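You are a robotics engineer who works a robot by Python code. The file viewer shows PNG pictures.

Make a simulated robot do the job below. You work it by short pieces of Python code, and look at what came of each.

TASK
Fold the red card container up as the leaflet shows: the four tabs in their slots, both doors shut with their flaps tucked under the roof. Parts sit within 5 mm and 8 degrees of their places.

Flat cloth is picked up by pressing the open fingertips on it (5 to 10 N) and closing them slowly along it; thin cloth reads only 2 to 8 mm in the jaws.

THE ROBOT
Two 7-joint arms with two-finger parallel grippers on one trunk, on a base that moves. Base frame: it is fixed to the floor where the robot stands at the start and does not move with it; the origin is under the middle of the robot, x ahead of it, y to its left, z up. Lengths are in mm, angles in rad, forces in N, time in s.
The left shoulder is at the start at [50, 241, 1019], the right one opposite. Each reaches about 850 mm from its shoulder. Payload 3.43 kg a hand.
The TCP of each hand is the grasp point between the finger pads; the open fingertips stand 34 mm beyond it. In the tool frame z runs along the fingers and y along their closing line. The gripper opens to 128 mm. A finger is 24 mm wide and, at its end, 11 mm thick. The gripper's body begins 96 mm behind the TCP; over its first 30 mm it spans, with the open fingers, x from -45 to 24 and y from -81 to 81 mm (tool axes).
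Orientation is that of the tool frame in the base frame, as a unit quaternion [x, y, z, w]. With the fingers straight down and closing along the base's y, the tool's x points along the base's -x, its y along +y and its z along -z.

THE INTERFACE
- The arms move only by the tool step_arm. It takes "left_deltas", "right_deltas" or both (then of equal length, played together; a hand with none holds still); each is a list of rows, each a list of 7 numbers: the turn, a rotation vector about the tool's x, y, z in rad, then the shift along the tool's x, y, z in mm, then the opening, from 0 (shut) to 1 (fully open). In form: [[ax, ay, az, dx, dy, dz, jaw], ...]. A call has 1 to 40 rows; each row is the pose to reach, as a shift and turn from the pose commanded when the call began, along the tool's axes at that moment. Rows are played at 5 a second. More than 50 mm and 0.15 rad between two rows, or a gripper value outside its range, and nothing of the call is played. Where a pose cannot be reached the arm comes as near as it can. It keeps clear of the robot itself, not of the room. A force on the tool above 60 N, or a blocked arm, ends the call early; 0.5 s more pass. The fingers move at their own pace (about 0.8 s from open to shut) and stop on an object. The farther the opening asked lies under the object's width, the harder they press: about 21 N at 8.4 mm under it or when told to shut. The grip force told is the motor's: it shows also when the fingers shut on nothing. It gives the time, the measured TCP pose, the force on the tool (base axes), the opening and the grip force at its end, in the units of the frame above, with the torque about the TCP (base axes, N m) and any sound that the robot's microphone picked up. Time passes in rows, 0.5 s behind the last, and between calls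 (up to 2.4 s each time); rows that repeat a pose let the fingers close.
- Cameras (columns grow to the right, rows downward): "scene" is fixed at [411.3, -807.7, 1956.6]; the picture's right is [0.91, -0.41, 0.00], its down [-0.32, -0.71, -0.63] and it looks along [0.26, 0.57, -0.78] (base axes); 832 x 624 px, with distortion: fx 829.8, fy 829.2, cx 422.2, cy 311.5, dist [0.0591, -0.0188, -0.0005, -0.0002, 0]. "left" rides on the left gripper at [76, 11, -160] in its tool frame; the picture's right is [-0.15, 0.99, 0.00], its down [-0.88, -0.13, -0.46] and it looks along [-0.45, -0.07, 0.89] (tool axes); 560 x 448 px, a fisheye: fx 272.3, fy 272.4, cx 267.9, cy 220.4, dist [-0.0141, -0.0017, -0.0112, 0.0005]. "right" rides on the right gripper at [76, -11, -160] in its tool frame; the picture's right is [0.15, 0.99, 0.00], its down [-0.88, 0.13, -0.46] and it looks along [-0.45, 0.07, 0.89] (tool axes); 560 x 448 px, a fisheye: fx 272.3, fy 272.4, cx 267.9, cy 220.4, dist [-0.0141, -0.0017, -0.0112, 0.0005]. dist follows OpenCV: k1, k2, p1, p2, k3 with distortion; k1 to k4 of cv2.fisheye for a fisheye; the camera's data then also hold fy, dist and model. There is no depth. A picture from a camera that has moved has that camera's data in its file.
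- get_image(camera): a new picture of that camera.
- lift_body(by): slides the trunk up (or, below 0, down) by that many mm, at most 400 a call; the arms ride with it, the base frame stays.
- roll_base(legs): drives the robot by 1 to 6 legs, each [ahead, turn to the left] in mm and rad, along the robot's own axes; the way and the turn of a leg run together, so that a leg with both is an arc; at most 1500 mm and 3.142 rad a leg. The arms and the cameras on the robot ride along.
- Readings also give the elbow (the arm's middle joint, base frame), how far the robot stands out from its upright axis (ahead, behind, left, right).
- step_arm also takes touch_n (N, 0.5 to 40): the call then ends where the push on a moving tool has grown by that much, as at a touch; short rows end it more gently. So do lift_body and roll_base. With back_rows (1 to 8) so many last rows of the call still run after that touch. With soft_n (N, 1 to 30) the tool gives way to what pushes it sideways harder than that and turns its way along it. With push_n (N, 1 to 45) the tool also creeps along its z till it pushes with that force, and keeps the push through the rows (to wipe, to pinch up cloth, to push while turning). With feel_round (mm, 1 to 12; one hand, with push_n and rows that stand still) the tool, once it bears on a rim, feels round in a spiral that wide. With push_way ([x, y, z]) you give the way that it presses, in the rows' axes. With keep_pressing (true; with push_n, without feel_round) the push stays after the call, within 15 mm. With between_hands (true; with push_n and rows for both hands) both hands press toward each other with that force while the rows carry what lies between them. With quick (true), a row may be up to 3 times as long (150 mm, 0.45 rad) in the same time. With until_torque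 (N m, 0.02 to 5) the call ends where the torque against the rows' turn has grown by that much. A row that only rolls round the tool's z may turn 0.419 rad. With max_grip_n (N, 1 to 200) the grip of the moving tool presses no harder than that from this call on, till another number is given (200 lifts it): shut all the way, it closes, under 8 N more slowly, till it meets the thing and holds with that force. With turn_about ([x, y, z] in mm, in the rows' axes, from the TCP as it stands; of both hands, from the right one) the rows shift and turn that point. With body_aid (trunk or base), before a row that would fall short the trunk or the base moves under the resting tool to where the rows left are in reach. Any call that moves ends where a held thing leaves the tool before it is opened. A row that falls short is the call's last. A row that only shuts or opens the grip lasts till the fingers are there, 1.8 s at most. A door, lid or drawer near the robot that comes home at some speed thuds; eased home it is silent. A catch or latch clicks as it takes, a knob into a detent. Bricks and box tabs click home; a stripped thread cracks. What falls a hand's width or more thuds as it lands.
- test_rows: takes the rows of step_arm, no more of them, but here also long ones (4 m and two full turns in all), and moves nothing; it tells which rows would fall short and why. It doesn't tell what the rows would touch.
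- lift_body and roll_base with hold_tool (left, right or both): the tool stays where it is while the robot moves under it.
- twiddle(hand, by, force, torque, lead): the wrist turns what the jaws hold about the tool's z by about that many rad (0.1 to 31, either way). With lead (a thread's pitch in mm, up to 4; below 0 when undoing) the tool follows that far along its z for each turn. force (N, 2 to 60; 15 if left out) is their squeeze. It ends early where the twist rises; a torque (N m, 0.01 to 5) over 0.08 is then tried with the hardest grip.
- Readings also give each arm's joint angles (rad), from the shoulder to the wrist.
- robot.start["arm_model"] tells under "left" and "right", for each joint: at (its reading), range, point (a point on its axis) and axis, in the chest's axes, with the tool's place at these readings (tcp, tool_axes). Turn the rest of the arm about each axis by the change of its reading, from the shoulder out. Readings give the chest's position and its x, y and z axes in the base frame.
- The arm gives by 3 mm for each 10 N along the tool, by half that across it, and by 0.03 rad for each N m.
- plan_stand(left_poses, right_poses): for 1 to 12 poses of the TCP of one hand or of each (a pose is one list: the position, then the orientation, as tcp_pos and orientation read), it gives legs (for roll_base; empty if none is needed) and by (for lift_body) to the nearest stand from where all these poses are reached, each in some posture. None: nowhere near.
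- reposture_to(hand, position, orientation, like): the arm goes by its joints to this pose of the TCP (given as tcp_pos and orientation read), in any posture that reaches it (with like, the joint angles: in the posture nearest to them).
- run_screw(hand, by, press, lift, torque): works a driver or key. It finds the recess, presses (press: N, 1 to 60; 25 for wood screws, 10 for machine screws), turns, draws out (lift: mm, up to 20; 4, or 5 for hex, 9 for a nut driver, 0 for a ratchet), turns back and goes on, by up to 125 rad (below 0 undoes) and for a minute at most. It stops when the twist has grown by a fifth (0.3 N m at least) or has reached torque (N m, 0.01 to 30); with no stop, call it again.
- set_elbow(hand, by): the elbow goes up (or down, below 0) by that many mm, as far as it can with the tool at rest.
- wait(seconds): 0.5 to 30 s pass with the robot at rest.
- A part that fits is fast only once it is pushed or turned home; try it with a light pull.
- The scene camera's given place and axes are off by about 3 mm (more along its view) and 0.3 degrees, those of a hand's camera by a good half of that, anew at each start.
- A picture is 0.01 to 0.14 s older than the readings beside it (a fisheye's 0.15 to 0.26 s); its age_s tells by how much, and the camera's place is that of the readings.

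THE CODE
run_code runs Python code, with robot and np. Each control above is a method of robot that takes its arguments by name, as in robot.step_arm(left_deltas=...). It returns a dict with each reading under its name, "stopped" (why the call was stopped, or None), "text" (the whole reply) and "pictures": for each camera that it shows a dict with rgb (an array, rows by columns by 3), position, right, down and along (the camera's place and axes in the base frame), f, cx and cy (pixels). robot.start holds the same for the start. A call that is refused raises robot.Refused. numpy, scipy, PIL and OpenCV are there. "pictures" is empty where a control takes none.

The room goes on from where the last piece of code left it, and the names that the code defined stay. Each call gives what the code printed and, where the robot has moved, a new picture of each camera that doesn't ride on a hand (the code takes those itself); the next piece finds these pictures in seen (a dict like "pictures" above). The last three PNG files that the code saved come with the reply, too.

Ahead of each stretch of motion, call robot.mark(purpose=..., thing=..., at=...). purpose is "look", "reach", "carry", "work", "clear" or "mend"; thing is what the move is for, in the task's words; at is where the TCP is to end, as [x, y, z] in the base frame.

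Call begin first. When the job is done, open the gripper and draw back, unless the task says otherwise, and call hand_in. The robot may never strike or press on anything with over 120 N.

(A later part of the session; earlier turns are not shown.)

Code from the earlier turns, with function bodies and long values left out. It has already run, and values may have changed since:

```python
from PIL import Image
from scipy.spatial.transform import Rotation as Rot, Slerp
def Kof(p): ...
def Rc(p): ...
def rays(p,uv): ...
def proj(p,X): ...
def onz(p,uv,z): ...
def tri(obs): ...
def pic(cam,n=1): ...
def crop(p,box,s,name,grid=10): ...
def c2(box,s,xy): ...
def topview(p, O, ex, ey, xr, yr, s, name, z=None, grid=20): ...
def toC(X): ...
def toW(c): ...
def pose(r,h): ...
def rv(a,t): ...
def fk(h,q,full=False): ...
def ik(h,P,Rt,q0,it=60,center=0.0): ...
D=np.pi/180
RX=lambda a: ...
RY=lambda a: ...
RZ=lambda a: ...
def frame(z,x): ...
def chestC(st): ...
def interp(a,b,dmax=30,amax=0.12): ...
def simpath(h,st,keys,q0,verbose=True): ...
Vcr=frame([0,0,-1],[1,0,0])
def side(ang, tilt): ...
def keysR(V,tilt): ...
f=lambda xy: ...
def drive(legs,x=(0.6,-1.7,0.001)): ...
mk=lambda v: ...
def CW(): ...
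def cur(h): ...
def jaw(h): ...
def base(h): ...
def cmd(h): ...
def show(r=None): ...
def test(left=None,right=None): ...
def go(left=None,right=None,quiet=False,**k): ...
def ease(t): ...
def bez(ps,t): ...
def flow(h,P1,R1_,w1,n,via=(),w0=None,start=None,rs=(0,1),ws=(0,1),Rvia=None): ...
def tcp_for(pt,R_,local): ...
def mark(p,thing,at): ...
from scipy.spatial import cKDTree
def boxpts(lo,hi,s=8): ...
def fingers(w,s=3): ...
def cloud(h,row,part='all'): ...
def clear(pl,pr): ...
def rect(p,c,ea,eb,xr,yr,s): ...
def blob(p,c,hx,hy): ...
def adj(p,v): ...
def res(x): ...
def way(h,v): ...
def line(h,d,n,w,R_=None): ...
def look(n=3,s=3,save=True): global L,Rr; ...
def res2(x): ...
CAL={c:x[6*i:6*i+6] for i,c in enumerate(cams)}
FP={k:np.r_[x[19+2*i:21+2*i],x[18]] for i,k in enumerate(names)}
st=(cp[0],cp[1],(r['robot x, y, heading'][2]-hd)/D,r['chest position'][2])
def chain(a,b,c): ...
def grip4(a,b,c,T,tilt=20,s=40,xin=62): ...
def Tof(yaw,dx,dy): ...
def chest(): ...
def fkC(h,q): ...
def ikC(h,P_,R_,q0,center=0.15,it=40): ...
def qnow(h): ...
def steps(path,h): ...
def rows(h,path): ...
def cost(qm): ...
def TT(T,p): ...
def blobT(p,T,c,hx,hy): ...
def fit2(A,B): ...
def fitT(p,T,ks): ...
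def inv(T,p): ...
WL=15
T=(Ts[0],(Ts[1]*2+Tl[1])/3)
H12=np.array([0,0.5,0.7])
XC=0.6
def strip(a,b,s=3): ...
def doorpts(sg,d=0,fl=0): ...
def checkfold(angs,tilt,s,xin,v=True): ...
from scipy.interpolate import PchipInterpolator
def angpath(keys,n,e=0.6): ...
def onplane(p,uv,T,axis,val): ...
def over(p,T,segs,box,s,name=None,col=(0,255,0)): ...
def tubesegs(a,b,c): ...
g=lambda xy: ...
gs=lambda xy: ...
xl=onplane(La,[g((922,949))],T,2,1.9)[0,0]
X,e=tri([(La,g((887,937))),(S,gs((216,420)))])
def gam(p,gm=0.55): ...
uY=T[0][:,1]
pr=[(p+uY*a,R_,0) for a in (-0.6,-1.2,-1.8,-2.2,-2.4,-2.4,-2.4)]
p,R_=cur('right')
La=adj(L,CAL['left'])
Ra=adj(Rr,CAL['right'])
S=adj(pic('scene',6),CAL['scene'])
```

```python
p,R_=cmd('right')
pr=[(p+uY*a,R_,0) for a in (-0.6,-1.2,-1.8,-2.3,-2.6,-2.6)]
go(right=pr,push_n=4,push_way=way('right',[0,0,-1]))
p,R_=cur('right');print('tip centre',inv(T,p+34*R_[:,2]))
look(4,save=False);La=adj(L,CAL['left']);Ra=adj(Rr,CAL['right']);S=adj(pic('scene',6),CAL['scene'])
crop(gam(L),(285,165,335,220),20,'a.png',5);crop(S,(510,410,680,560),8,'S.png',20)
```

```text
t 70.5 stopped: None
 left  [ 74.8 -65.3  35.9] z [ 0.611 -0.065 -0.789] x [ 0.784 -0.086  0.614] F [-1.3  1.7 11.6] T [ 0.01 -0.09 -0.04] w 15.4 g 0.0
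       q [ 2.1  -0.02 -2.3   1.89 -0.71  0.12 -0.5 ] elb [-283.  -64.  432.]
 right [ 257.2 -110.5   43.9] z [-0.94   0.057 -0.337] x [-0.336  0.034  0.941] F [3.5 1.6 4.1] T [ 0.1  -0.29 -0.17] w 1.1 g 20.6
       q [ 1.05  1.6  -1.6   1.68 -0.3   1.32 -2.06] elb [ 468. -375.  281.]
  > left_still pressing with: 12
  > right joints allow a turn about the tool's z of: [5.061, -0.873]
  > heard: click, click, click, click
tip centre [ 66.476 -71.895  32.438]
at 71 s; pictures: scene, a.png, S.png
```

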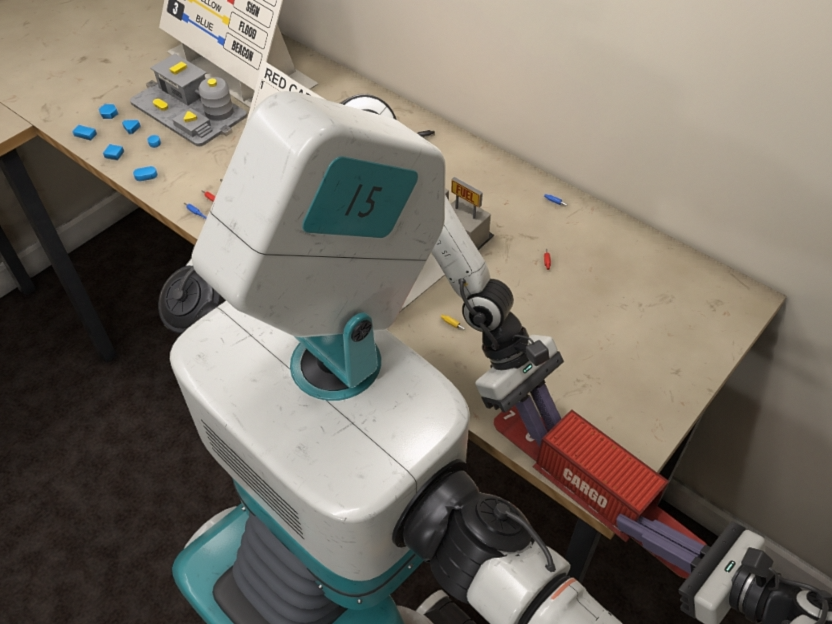

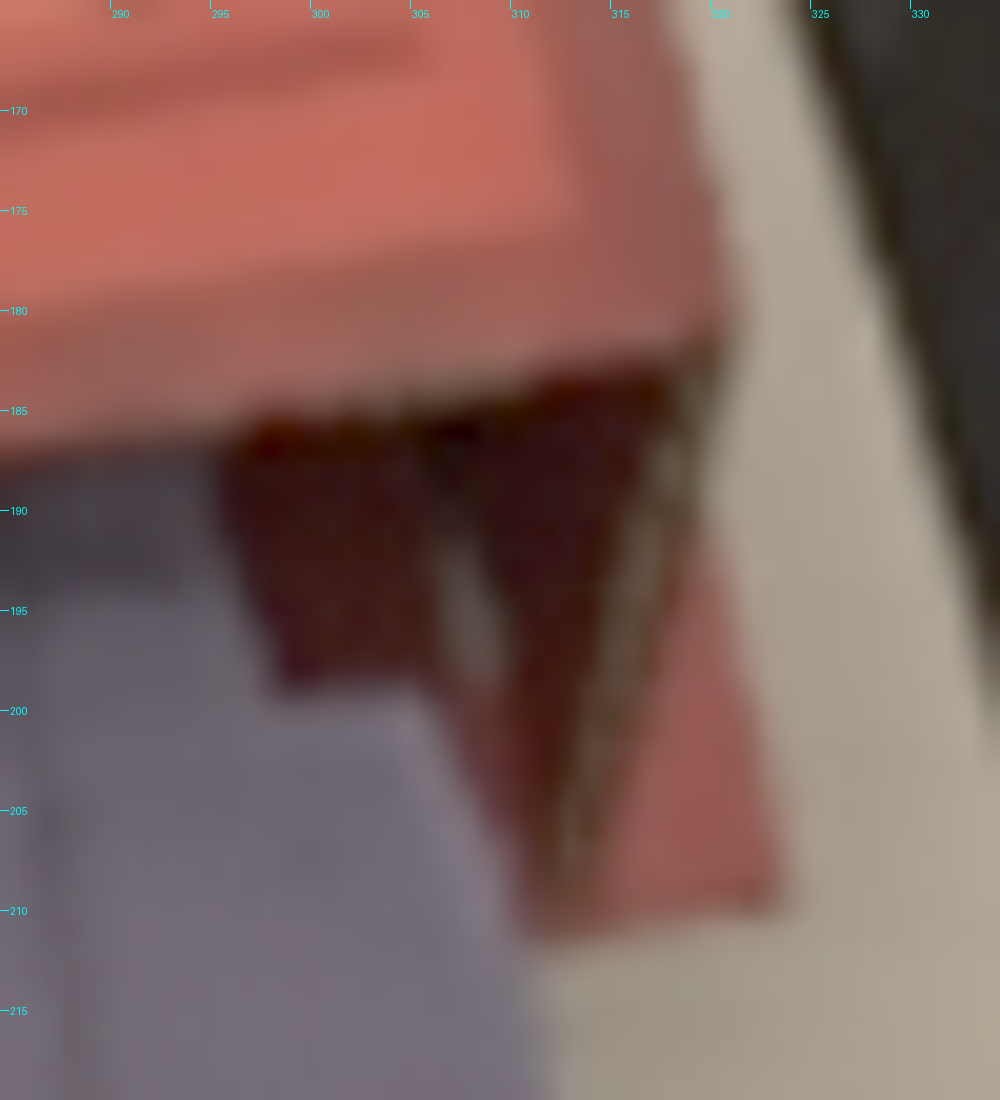

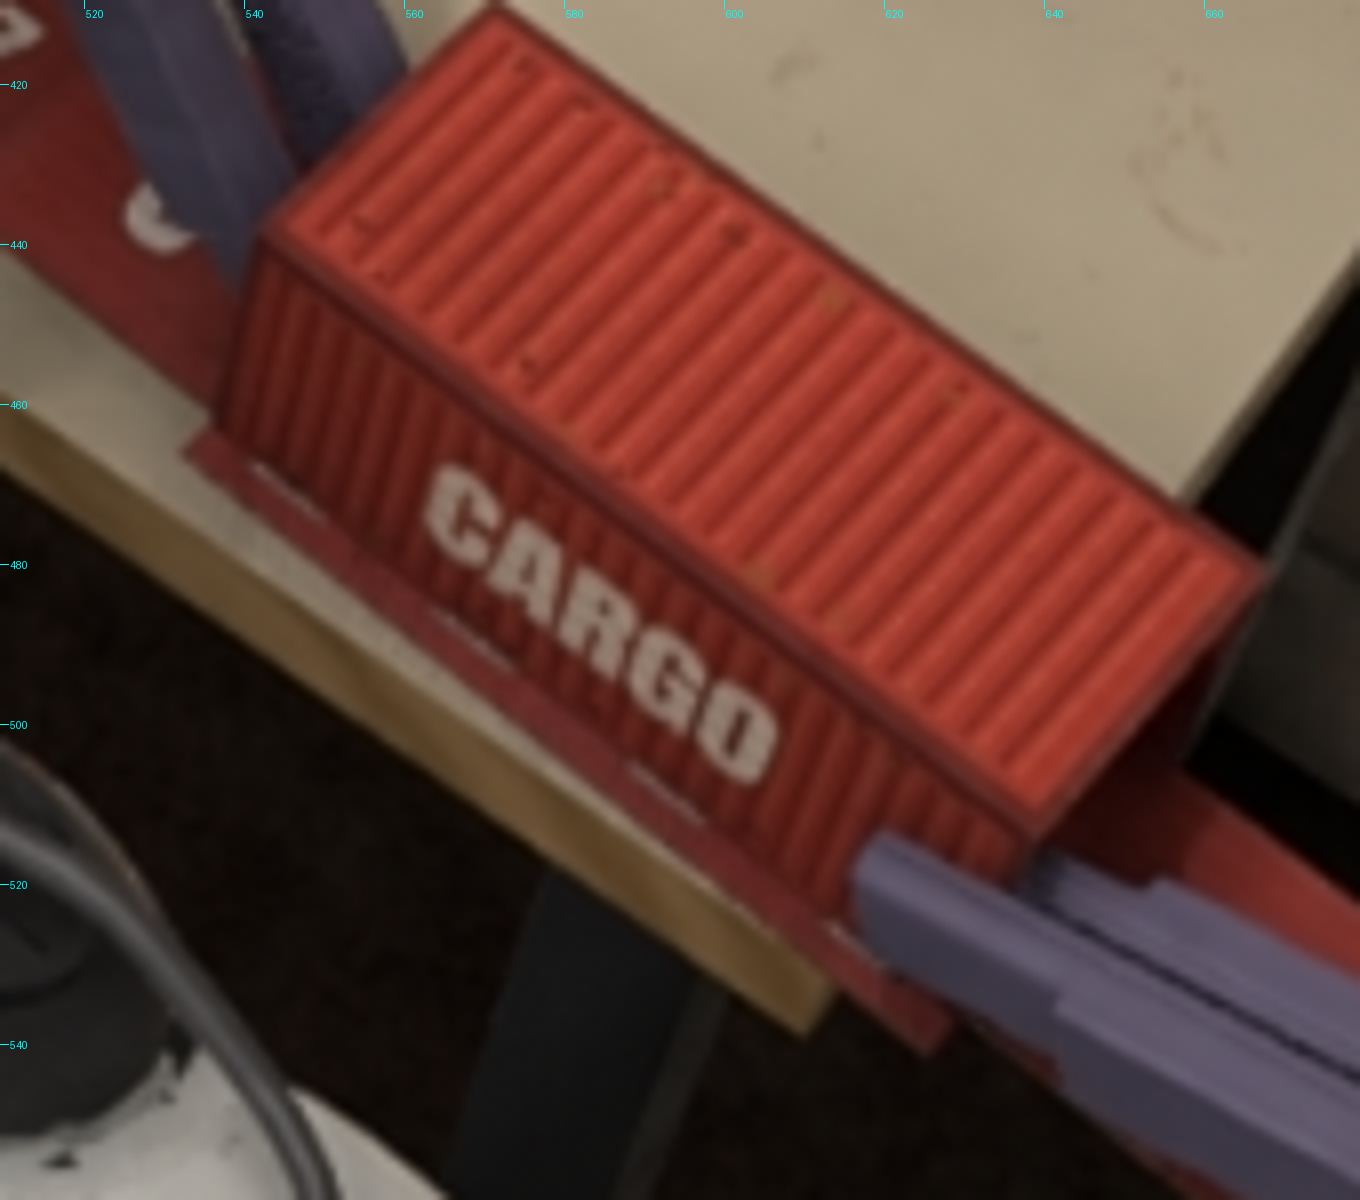

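```python
p,R_=cmd('right')
pr=[(p+uY*a,R_,0) for a in (0.8,1.5,1.5,1.5)]
mark('work','step 4: press the four tabs home',p)
go(right=pr,push_n=8,push_way=way('right',[0,0,-1]))
p,R_=cur('right');print('tip centre',inv(T,p+34*R_[:,2]))
look(4,save=False);La=adj(L,CAL['left']);Ra=adj(Rr,CAL['right']);S=adj(pic('scene',6),CAL['scene'])
crop(S,(510,400,680,560),8,'S.png',20)
yawT=np.arctan2(T[0][1,0],T[0][0,0])/D
Pt=TT(T,[0,-35.5,59]);Rt=T[0]@Vcr
keys=[('up',TT(T,[-110,-35,110]),T[0]@RY(-25)@Vcr),('over',Pt+[-15,0,60],Rt),('grip',Pt,Rt)]+[(f'turn{a}',Pt+[0,0,10],RZ(a)@Rt) for a in (45,90,135,160,180)]
simpath('left',st,keys,qnow('left'))
test(left=[(k[1],k[2],90) for k in keys])
```

```text
t 71.5 stopped: None
 left  [ 74.7 -65.5  35.9] z [ 0.612 -0.064 -0.788] x [ 0.784 -0.086  0.615] F [-2.1  1.4 13.6] T [-0.01 -0.07  0.01] w 15.4 g 0.0
       q [ 2.1  -0.02 -2.31  1.89 -0.71  0.12 -0.5 ] elb [-283.  -64.  432.]
 right [ 257.7 -110.4   43.5] z [-0.941  0.054 -0.335] x [-0.334  0.028  0.942] F [ 3.1 -2.1  8.2] T [ 0.15 -0.25 -0.13] w 1.2 g 21.0
       q [ 1.04  1.6  -1.61  1.68 -0.3   1.32 -2.07] elb [ 466. -379.  280.]
  > left_mean force: [1.04, 1.66, 11.41]
  > left_still pressing with: 12
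  > right_mean force: [-2.06, -3.61, 7.98]
  > right joints allow a turn about the tool's z of: [5.061, -0.873]
tip centre [ 66.974 -71.806  32.111]
up       err   0.0 marg 0.31 q [ 2.33 -0.01 -2.18  1.87 -0.66  0.51 -0.33] elb [-292. -105.  493.]
over     err  70.1 marg 0.00 q [ 2.09 -0.4  -1.9   1.08 -0.88  1.33 -0.16] elb [-171. -101.  419.]
grip     err  94.8 marg 0.00 q [ 1.78 -0.4  -1.78  1.02 -1.25  1.4  -0.07] elb [-169.  -73.  342.]
turn45   err  89.9 marg 0.00 q [ 1.69 -0.4  -1.64  1.02 -1.42  1.52  0.73] elb [-168.  -70.  319.]
turn90   err  85.8 marg 0.00 q [ 1.67 -0.4  -1.62  1.02 -1.44  1.53  1.52] elb [-168.  -69.  315.]
turn135  err  85.5 marg 0.00 q [ 1.67 -0.4  -1.62  1.02 -1.45  1.54  2.31] elb [-168.  -69.  314.]
turn160  err  85.5 marg 0.00 q [ 1.67 -0.4  -1.62  1.02 -1.44  1.53  2.74] elb [-168.  -69.  315.]
turn180  err  85.6 marg 0.00 q [ 1.72 -0.4  -1.67  1.02 -1.37  1.5   3.  ] elb [-168.  -71.  326.]
TEST left hand would fall short: row 2, 3, 4, 5, 6, 7, 8 (row 2: the arm would meet the robot's body; short by 21.0 mm and 0.105 rad; no clear posture reaches the last pose from here; it does with the tool turned by [-0.244, -0.105, 0.0] rad about the base axes; with body_aid the robot looks for a place from which the rows are in reach)
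at 72 s; pictures: scene, S.png
```

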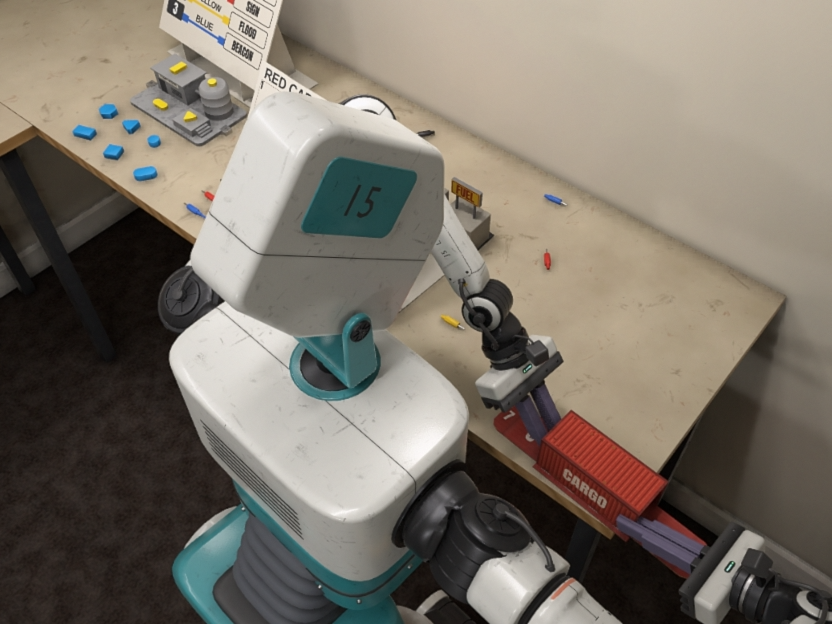

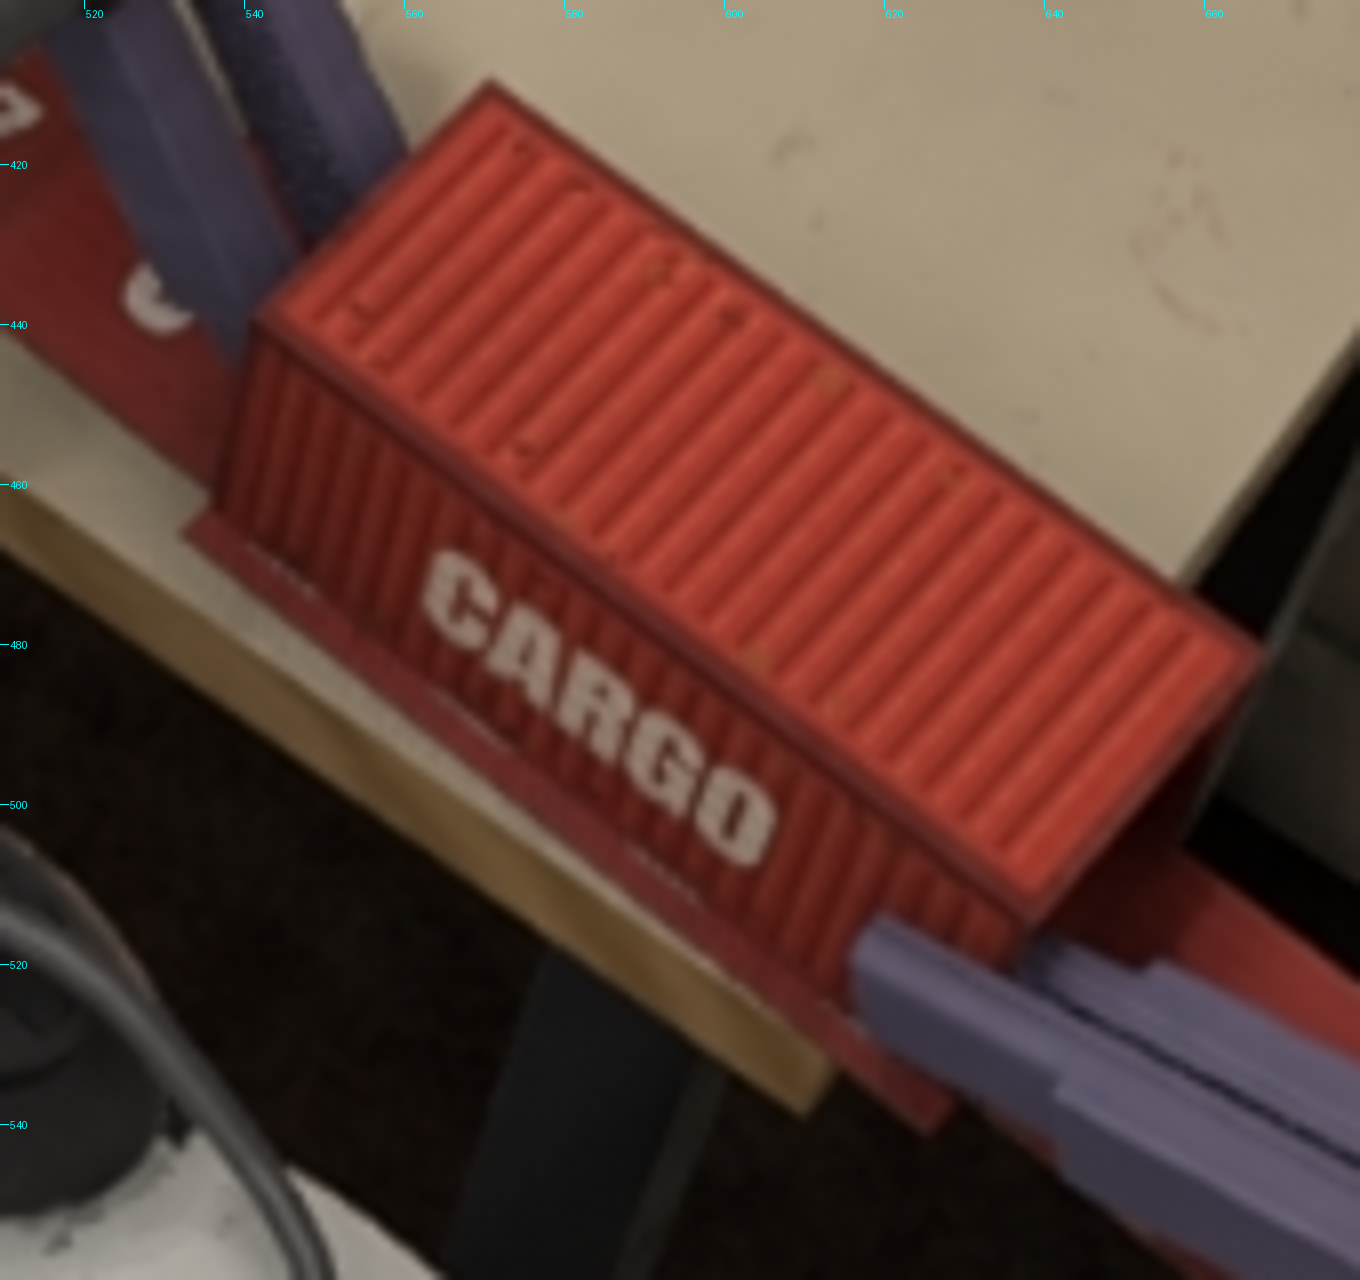

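```python
gs=lambda xy:c2((510,400),8,xy)
print('S roof',onplane(S,[gs(u) for u in ((490,78),(253,318),(1262,658),(1035,917))],T,2,74))
print('S floor',onplane(S,[gs(u) for u in ((179,530),(931,1136))],T,2,1.0))
Ow=toW(TT(T,[0,0,74]));ea,eb=CW()@T[0][:,0],CW()@T[0][:,1]
Image.fromarray(np.vstack([topview(p_,Ow,ea,eb,(-110,110),(-90,20),5,None,grid=10) for p_ in (S,La,Ra)])).save('a.png')
LEAN=28
RLg=RY(-LEAN)@Vcr;PLg=tcp_for([0,-36.5,26],RLg,[0,0,34])
def Tbox(yaw,c,pitch=0): R_=RZ(yaw)@RY(pitch);return R_,np.array(c,float)-R_@[0,-35,0]
def lefton(Tb): return TT(Tb,PLg),Tb[0]@RLg
TA=Tbox(35,[30,0,90]);TB=Tbox(-145,[-20,0,90],LEAN)
keys=[('back',TT(T,[-128,-36,55]),T[0]@RY(-36)@Vcr),('grip',*lefton(T)),('A',*lefton(TA)),('mid',*lefton(Tbox(-55,[0,0,90],LEAN/2))),('B',*lefton(TB)),('mid',*lefton(Tbox(-70,[0,-20,60],LEAN/2))),('down',*lefton(Tbox(0,[0,-35,0])))]
simpath('left',st,keys,qnow('left'));test(left=[(k[1],k[2],90) for k in keys])
def doorhand(Tb,sg,xz,ang,ydepth=30):
    # fingertip centre at hinge-relative (x,z); tool x along direction ang (deg from outward to up); fingers along the hinge
    R_=frame([0,sg,0],[sg*np.cos(ang*D),0,np.sin(ang*D)]);y=-34.1-sg*(33.1-ydepth)
    return TT(Tb,tcp_for([XC+sg*(86+xz[0]),y,0.7+xz[1]],R_,[0,0,34])),Tb[0]@R_
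kr=[('out',cur('right')[0]-45*cur('right')[1][:,2],cur('right')[1])]
for Tb,sg in((TA,1),(TB,-1)):kr+=[('pre',*doorhand(Tb,sg,(88,0),0,-10)),('pin',*doorhand(Tb,sg,(88,0),0)),('f50',*doorhand(Tb,sg,(81,15),50)),('f100',*doorhand(Tb,sg,(65,19),100)),('under',*doorhand(Tb,sg,(60,12),0)),('shut',*doorhand(Tb,sg,(14,60),0))]
simpath('right',st,kr,qnow('right'));test(right=[(k[1],k[2],30) for k in kr])
```

```text
S roof [[-81.926  -1.332  74.   ]
 [-82.598 -72.431  74.   ]
 [ 88.007  -5.185  74.   ]
 [ 86.513 -73.536  74.   ]]
S floor [[-84.606 -79.779   1.   ]
 [ 87.926 -82.797   1.   ]]
back     err   0.0 marg 0.23 q [ 2.2   0.07 -2.34  2.01 -0.74  0.14 -0.44] elb [-317.  -77.  458.]
grip     err   0.0 marg 0.13 q [ 2.14 -0.27 -2.17  1.61 -0.77  0.43 -0.2 ] elb [-210.  -89.  437.]
A        err   0.0 marg 0.19 q [ 2.57 -0.01 -2.27  1.97 -0.93  0.4   0.59] elb [-294. -158.  540.]
mid      err   0.0 marg 0.39 q [ 1.93  0.11 -1.75  1.42 -0.96  1.41 -1.24] elb [-321.  -44.  393.]
B        err   0.0 marg 0.40 q [ 1.93  0.14 -1.68  1.61 -1.22  1.51 -2.6 ] elb [-329.  -45.  395.]
mid      err   0.0 marg 0.47 q [ 1.92  0.07 -1.82  1.45 -0.95  1.37 -1.47] elb [-309.  -43.  390.]
down     err   0.0 marg 0.48 q [ 1.99  0.34 -2.09  2.01 -1.34  0.6   0.01] elb [-395.  -55.  400.]
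TEST every row is in reach
out      err   0.0 marg 0.54 q [ 1.06  1.62 -1.58  1.55 -0.3   1.47 -2.07] elb [ 467. -382.  285.]
pre      err   0.0 marg 0.46 q [ 0.9   1.55 -1.63  2.06  1.1   0.62 -1.52] elb [ 467. -367.  271.]
pin      err   0.0 marg 0.49 q [ 0.93  1.44 -1.59  2.02  1.21  0.54 -1.6 ] elb [ 464. -339.  251.]
f50      err   0.0 marg 0.44 q [ 0.89  1.47 -1.52  2.08  1.24  0.5  -2.5 ] elb [ 465. -346.  256.]
f100     err 135.9 marg 0.00 q [ 0.53  1.47 -1.14  2.13  1.29  0.46 -3.  ] elb [ 464. -354.  248.]
under    err  75.7 marg 0.00 q [ 0.3   1.44 -0.92  2.13  1.27  0.44 -1.73] elb [ 463. -358.  236.]
shut     err   0.0 marg 0.15 q [ 0.29  1.51 -0.85  2.36  1.73  0.41 -2.15] elb [ 466. -365.  259.]
pre      err   0.0 marg 0.13 q [ 0.3   1.63 -0.84  2.38  1.65  0.43 -2.46] elb [ 467. -375.  295.]
pin      err   0.0 marg 0.15 q [ 0.42  1.43 -0.83  2.33  1.99  0.29 -2.85] elb [ 463. -351.  239.]
f50      err 200.7 marg 0.00 q [ 1.61  1.45 -2.06  2.38  2.02  0.43 -3.  ] elb [ 465. -332.  280.]
f100     err 452.9 marg 0.00 q [ 2.34  1.39 -2.57  2.4   1.85  0.41 -3.  ] elb [ 463. -327.  322.]
under    err 403.0 marg 0.00 q [ 1.74  1.39 -2.28  2.41  2.04  0.55 -2.84] elb [ 463. -315.  287.]
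shut     err  59.7 marg 0.00 q [ 1.96  1.2  -2.52  2.51  2.28  0.84 -3.  ] elb [ 448. -266.  319.]
TEST right hand would fall short: row 13 (row 13: joint 4 at its end (1 is at the shoulder); short by 26.0 mm and 0.0 rad; the last pose is in reach with the trunk moved by 50.0 mm; with body_aid the robot looks for a place from which the rows are in reach)
at 72 s; pictures: scene, a.png
```

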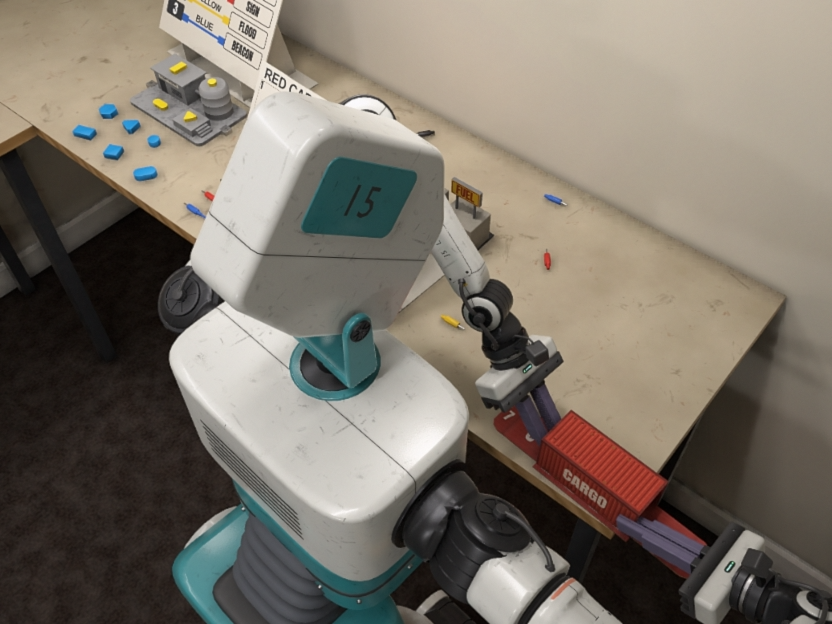

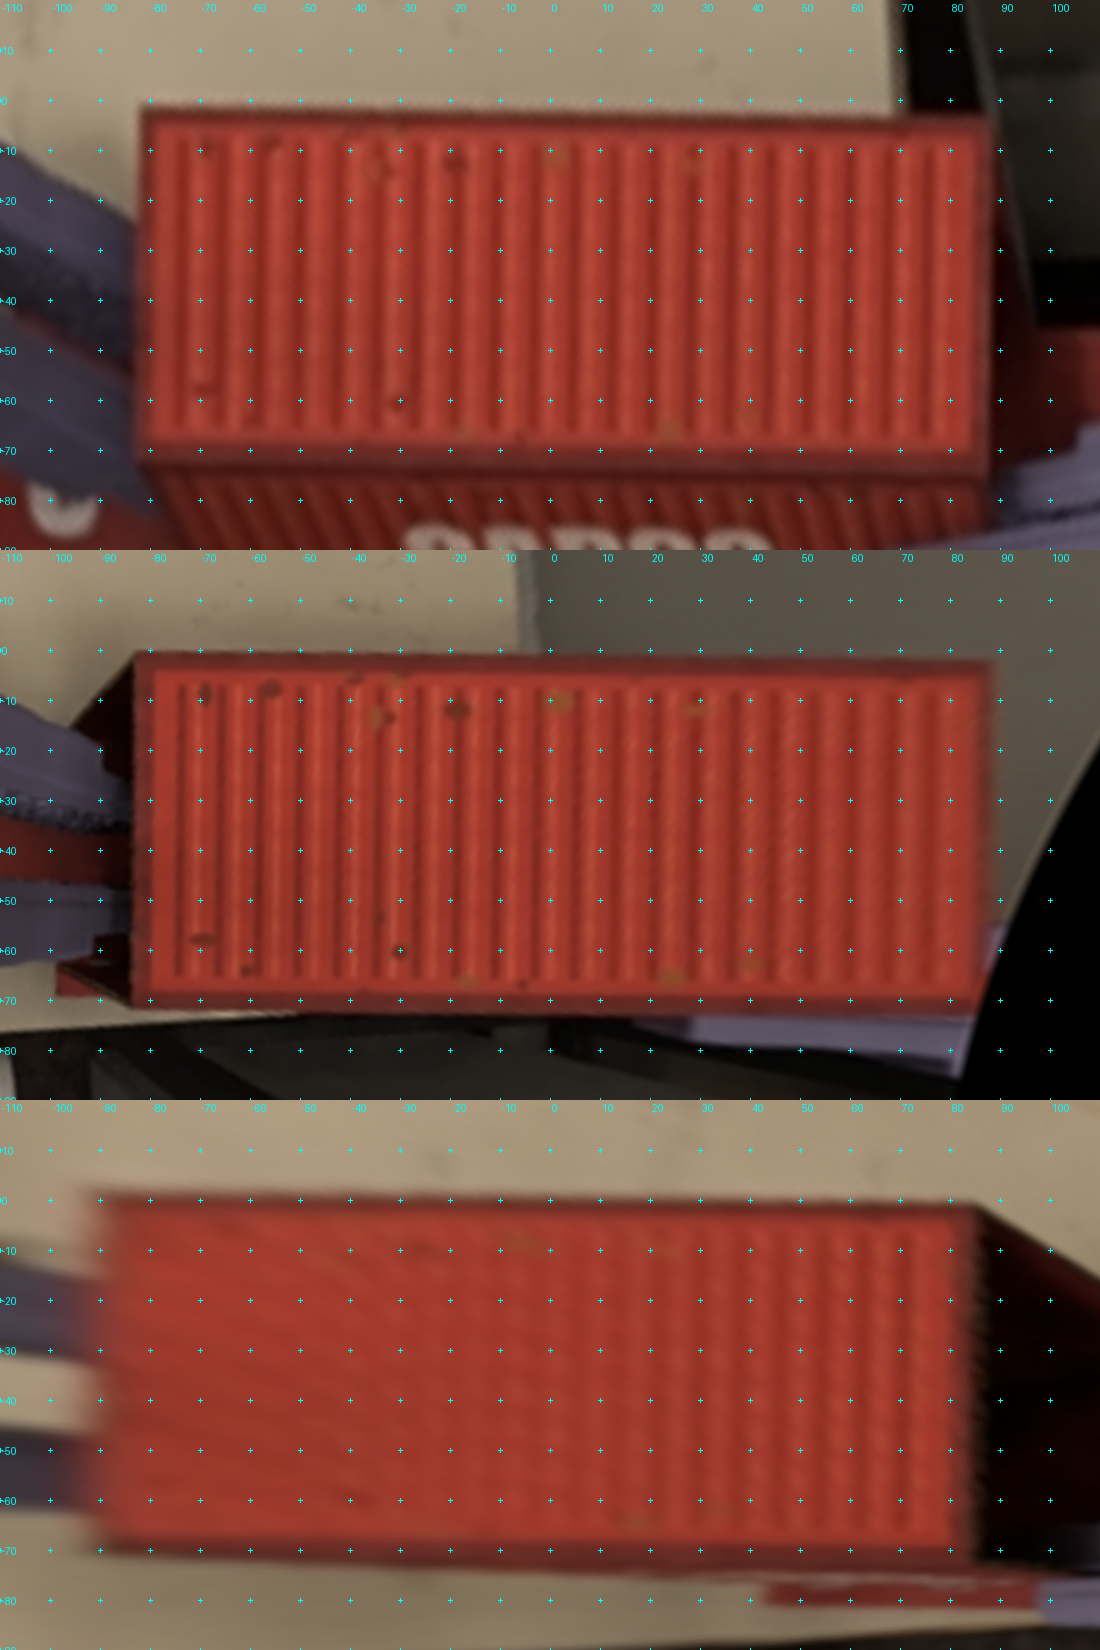

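```python
T=(T[0]@RZ(-0.7),TT(T,[1.5,-2,0]))
PLg=tcp_for([0,-35,26],RLg,[0,0,34])
P1,R1_=lefton(T)
p,R_=cmd('left');pc=inv(T,p);print(pc,PLg)
from scipy.interpolate import CubicSpline
ks=np.array([0,2,5,8,11,15,19]);Pk=np.array([pc,pc+[-9,0,11],pc+[-38,0,20],pc+[-46,0,23],pc+[-32,0,25],PLg+[-42,0,2],PLg+[0,0,2]]);Pk[2:,1]=PLg[1]
cs=PchipInterpolator(ks,Pk);pl=[]
for i in range(1,20):
    t=ease(np.clip((i-3)/14,0,1));pl.append((TT(T,cs(i)),R_@Rot.from_rotvec(Rot.from_matrix(R_.T@R1_).as_rotvec()*t).as_matrix(),WL if i<6 else 92))
h23,h34,tip=chain(90,90,90);TUBE=np.vstack([strip(H12,h23),strip(h23,h34),strip(h34,tip)]);KT=cKDTree(TUBE)
for i,rw in enumerate(pl): 
    print(i+1,[round(KT.query(inv(T,cloud('left',(rw[0]-[0,0,3],rw[1],w_))))[0].min()) for w_ in (15,60,92)],end='; ')
```

```text
[-87.375 -36.721  35.9  ] [-15.962 -35.     56.02 ]
1 [9, 0, 8]; 2 [12, 0, 8]; 3 [15, 0, 8]; 4 [16, 2, 9]; 5 [20, 9, 13]; 6 [22, 13, 16]; 7 [25, 17, 19]; 8 [26, 18, 21]; 9 [25, 17, 19]; 10 [21, 12, 16]; 11 [18, 6, 12]; 12 [16, 0, 10]; 13 [2, 0, 10]; 14 [1, 0, 10]; 15 [1, 0, 10]; 16 [1, 0, 10]; 17 [1, 0, 10]; 18 [2, 0, 10]; 19 [1, 0, 10];
at 72 s; pictures: none, as the robot has not moved
```

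```python
pl=[(a,b,WL if i<4 else 92) for i,(a,b,c) in enumerate(pl)]
p,R_=cmd('right');pr=[(p+[0.3,-0.3,1],R_,0),(p+[0.7,-0.6,2],R_,0)]
mark('reach','red card container: across its walls',P1)
go(pl,pr)
p,R_=cur('left');print('left tip centre',inv(T,p+34*R_[:,2]),T[0].T@R_[:,1])
look(4,save=False);La=adj(L,CAL['left']);Ra=adj(Rr,CAL['right']);S=adj(pic('scene',6),CAL['scene'])
Ow=toW(TT(T,[0,0,74.3]));ea,eb=CW()@T[0][:,0],CW()@T[0][:,1]
Image.fromarray(np.vstack([topview(p_,Ow,ea,eb,(-110,110),(-100,30),5,None,grid=10) for p_ in (La,Ra)])).save('a.png')
crop(L,(0,0,560,448),3,'L.png',20);crop(Rr,(140,20,420,300),5,'R.png',20)
```

```text
t 76.7 stopped: None
 left  [146.2 -70.6  50.2] z [ 0.458 -0.044 -0.888] x [ 0.886 -0.062  0.46 ] F [-0.  -1.   0.3] T [-0.   -0.01  0.02] w 92.5 g 0.0
       q [ 1.79 -0.12 -1.86  1.59 -1.37  0.78  0.08] elb [-250.  -43.  348.]
 right [ 256.4 -110.1   43.2] z [-0.943  0.047 -0.329] x [-0.327  0.029  0.944] F [0.5 0.2 2.5] T [ 0.15  0.07 -0.01] w 0.9 g 21.0
       q [ 1.04  1.6  -1.6   1.68 -0.3   1.33 -2.07] elb [ 468. -374.  280.]
  > left joints allow a turn about the tool's z of: [2.967, -2.793]
  > right joints allow a turn about the tool's z of: [5.061, -0.873]
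left tip centre [ -0.046 -37.238  20.009] [-0.005 -1.     0.011]
at 77 s; pictures: scene, a.png, L.png, R.png
```

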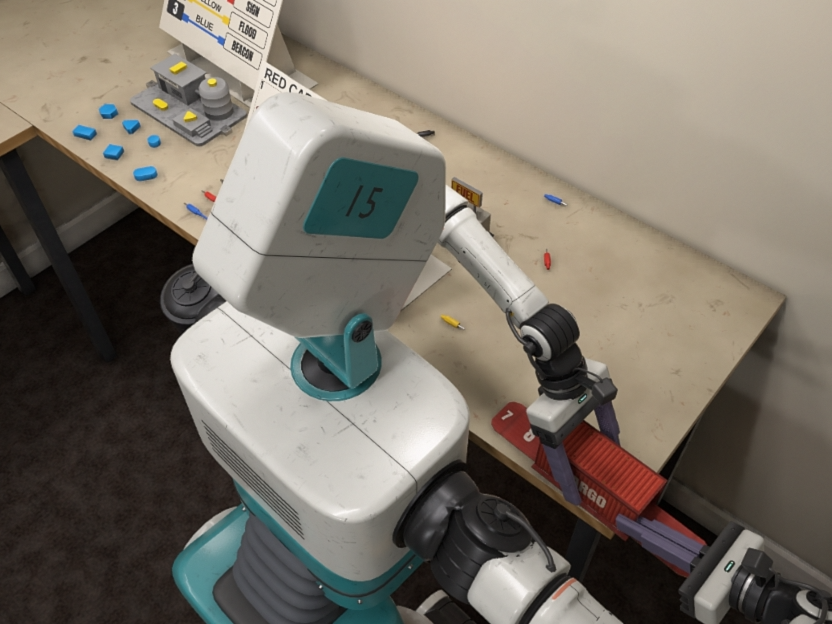

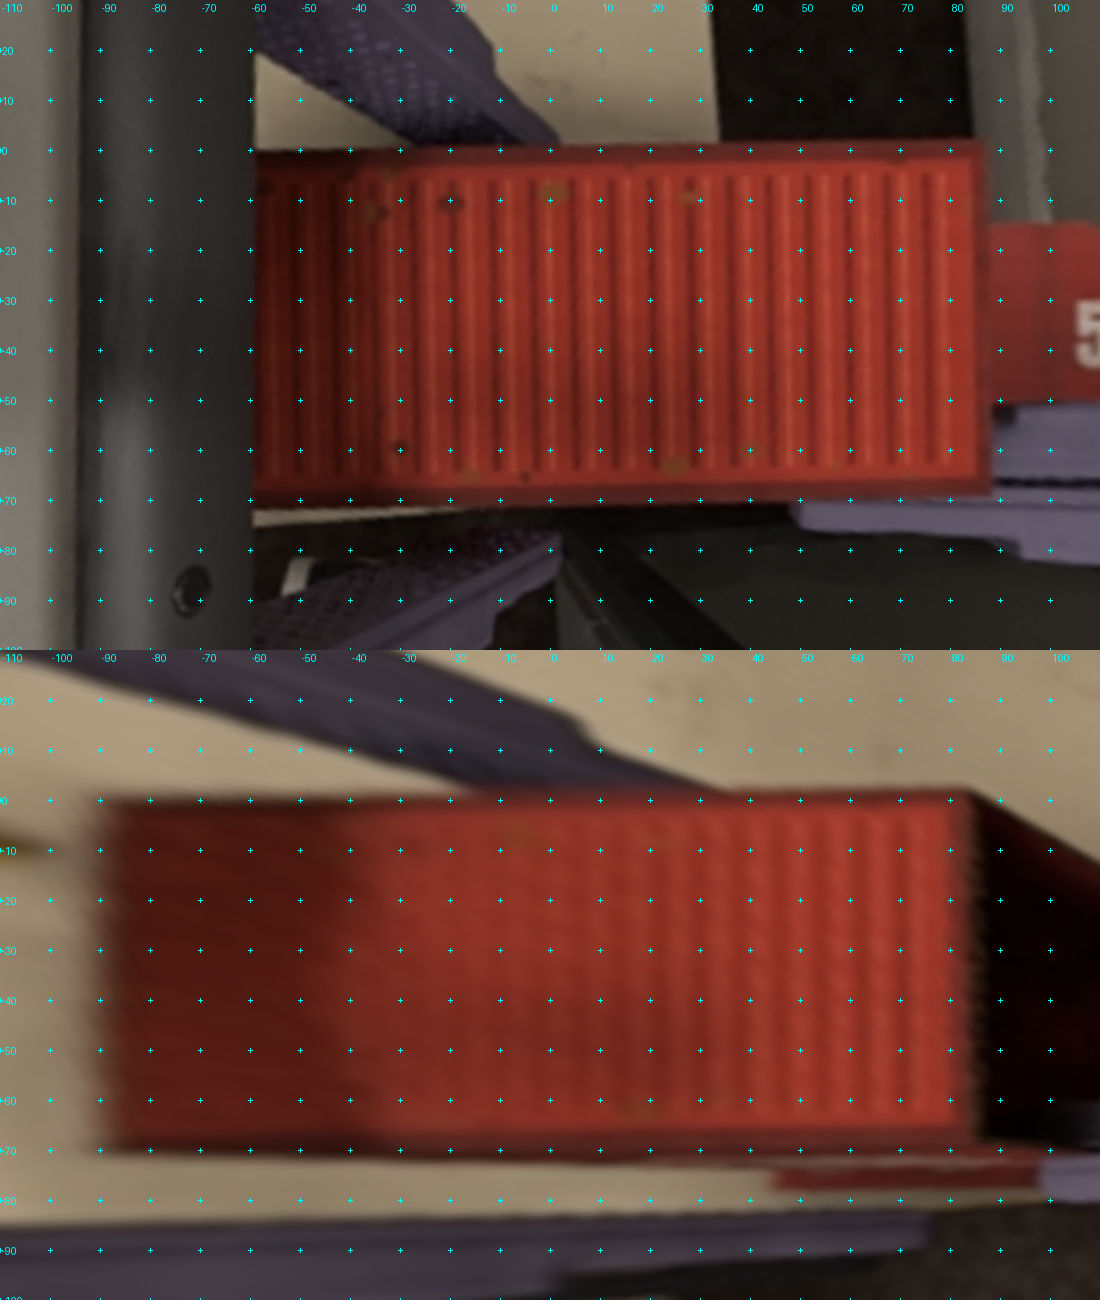

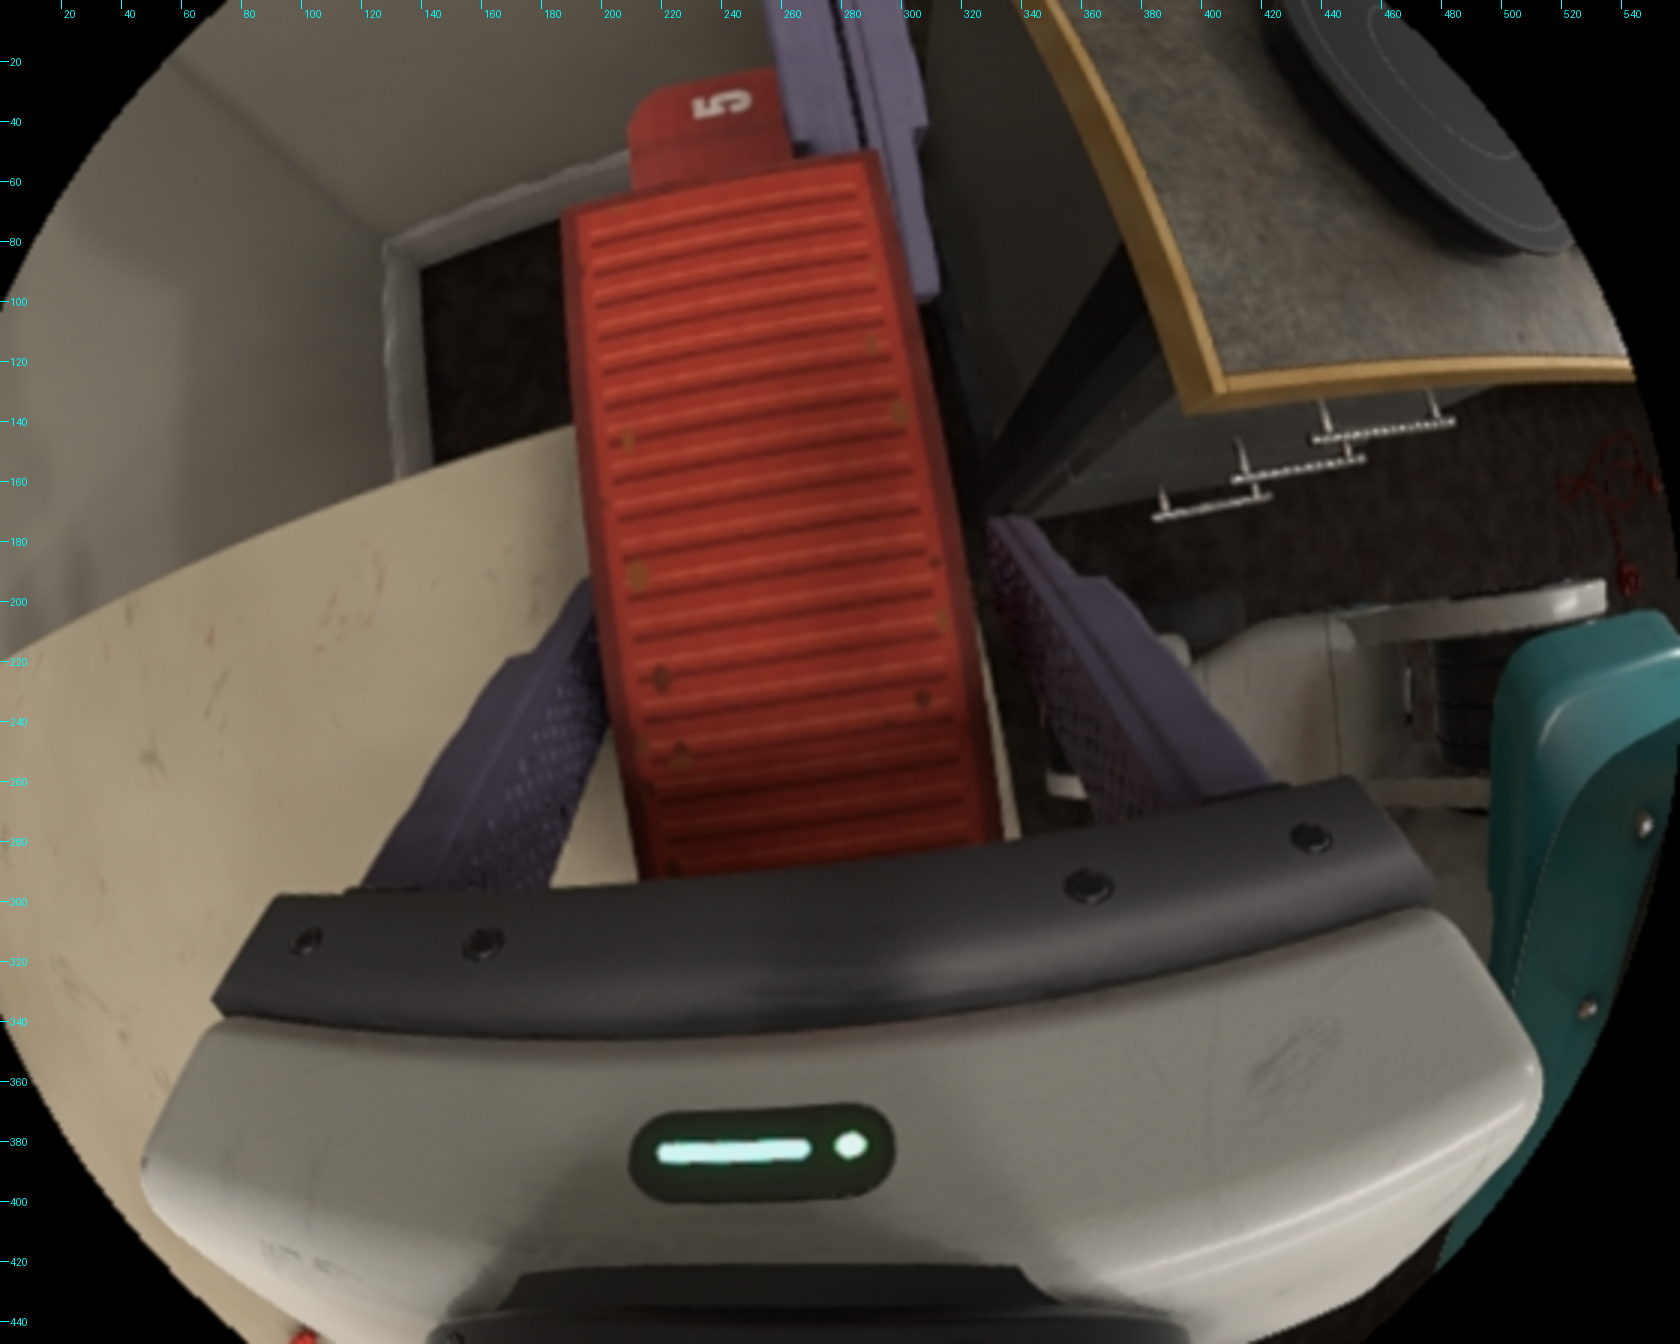

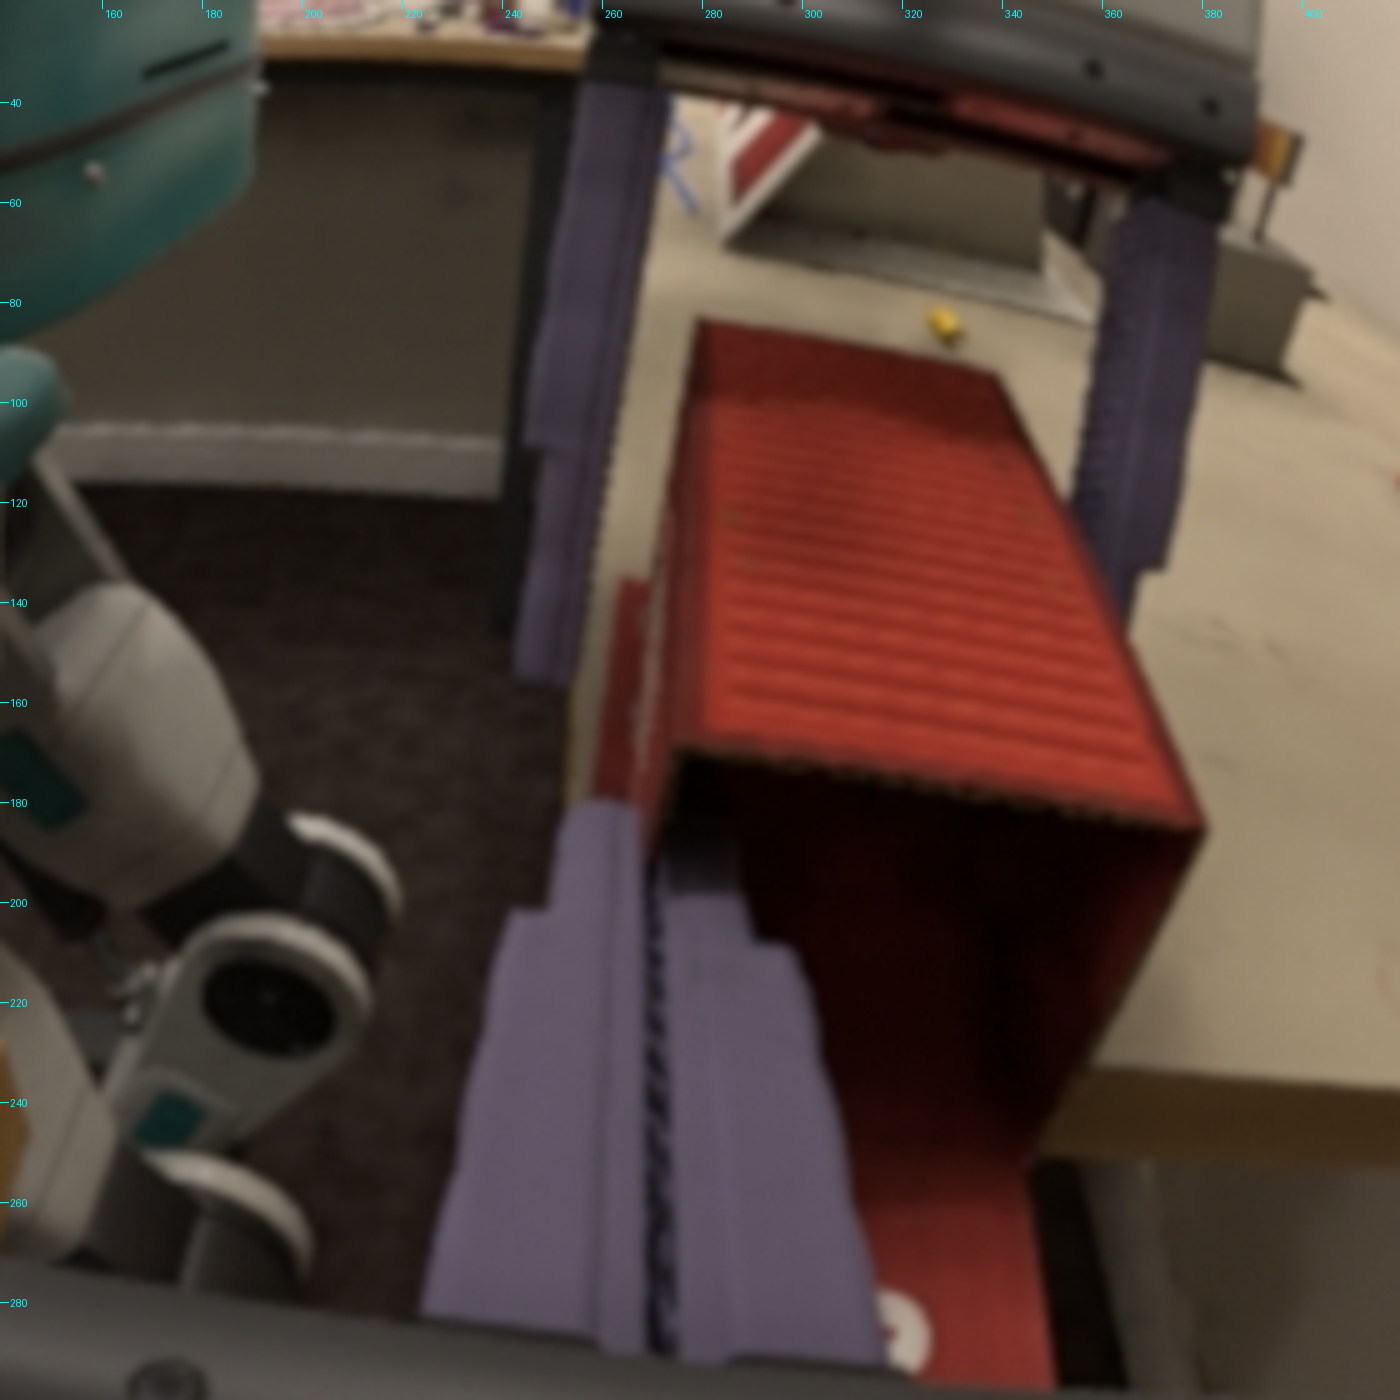

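```python
print('R edge',onplane(Ra,[g((672,752)),g((1199,829)),g((1027,1185))],T,0,XC+85.3))
print('R door edge',onplane(Ra,[g((1030,1230)),g((1057,1390))],T,2,1.9))
print('L',onplane(La,[f((561,209)),f((878,151))],T,2,74.3),onplane(La,[f((631,185)),f((628,135))],T,2,1.9))
S=adj(pic('scene',6),CAL['scene'])
sg_=tubesegs(90,90,90)
Image.fromarray(np.hstack([over(gam(Ra,0.7),T,sg_,(240,70,400,290),5),over(S,T,sg_,(480,380,690,600),5)])).save('a.png')
print(blobT(S,T,FP['7'],10,15)-TT(T,FP['7']),blobT(La,T,FP['5'],10,13)-TT(T,FP['5']))
```

```text
R edge [[ 85.9   -68.654  73.799]
 [ 85.9    -0.157  75.563]
 [ 85.9     1.897  -1.06 ]]
R door edge [[ 97.284  -0.01    1.9  ]
 [126.26    1.244   1.9  ]]
L [[ 87.391   2.137  74.3  ]
 [ 87.793 -69.136  74.3  ]] [[141.702   1.357   1.9  ]
 [164.359   1.374   1.9  ]]
[-1.844 -2.855  0.   ] [0.916 2.667 0.   ]
at 77 s; pictures: a.png
```

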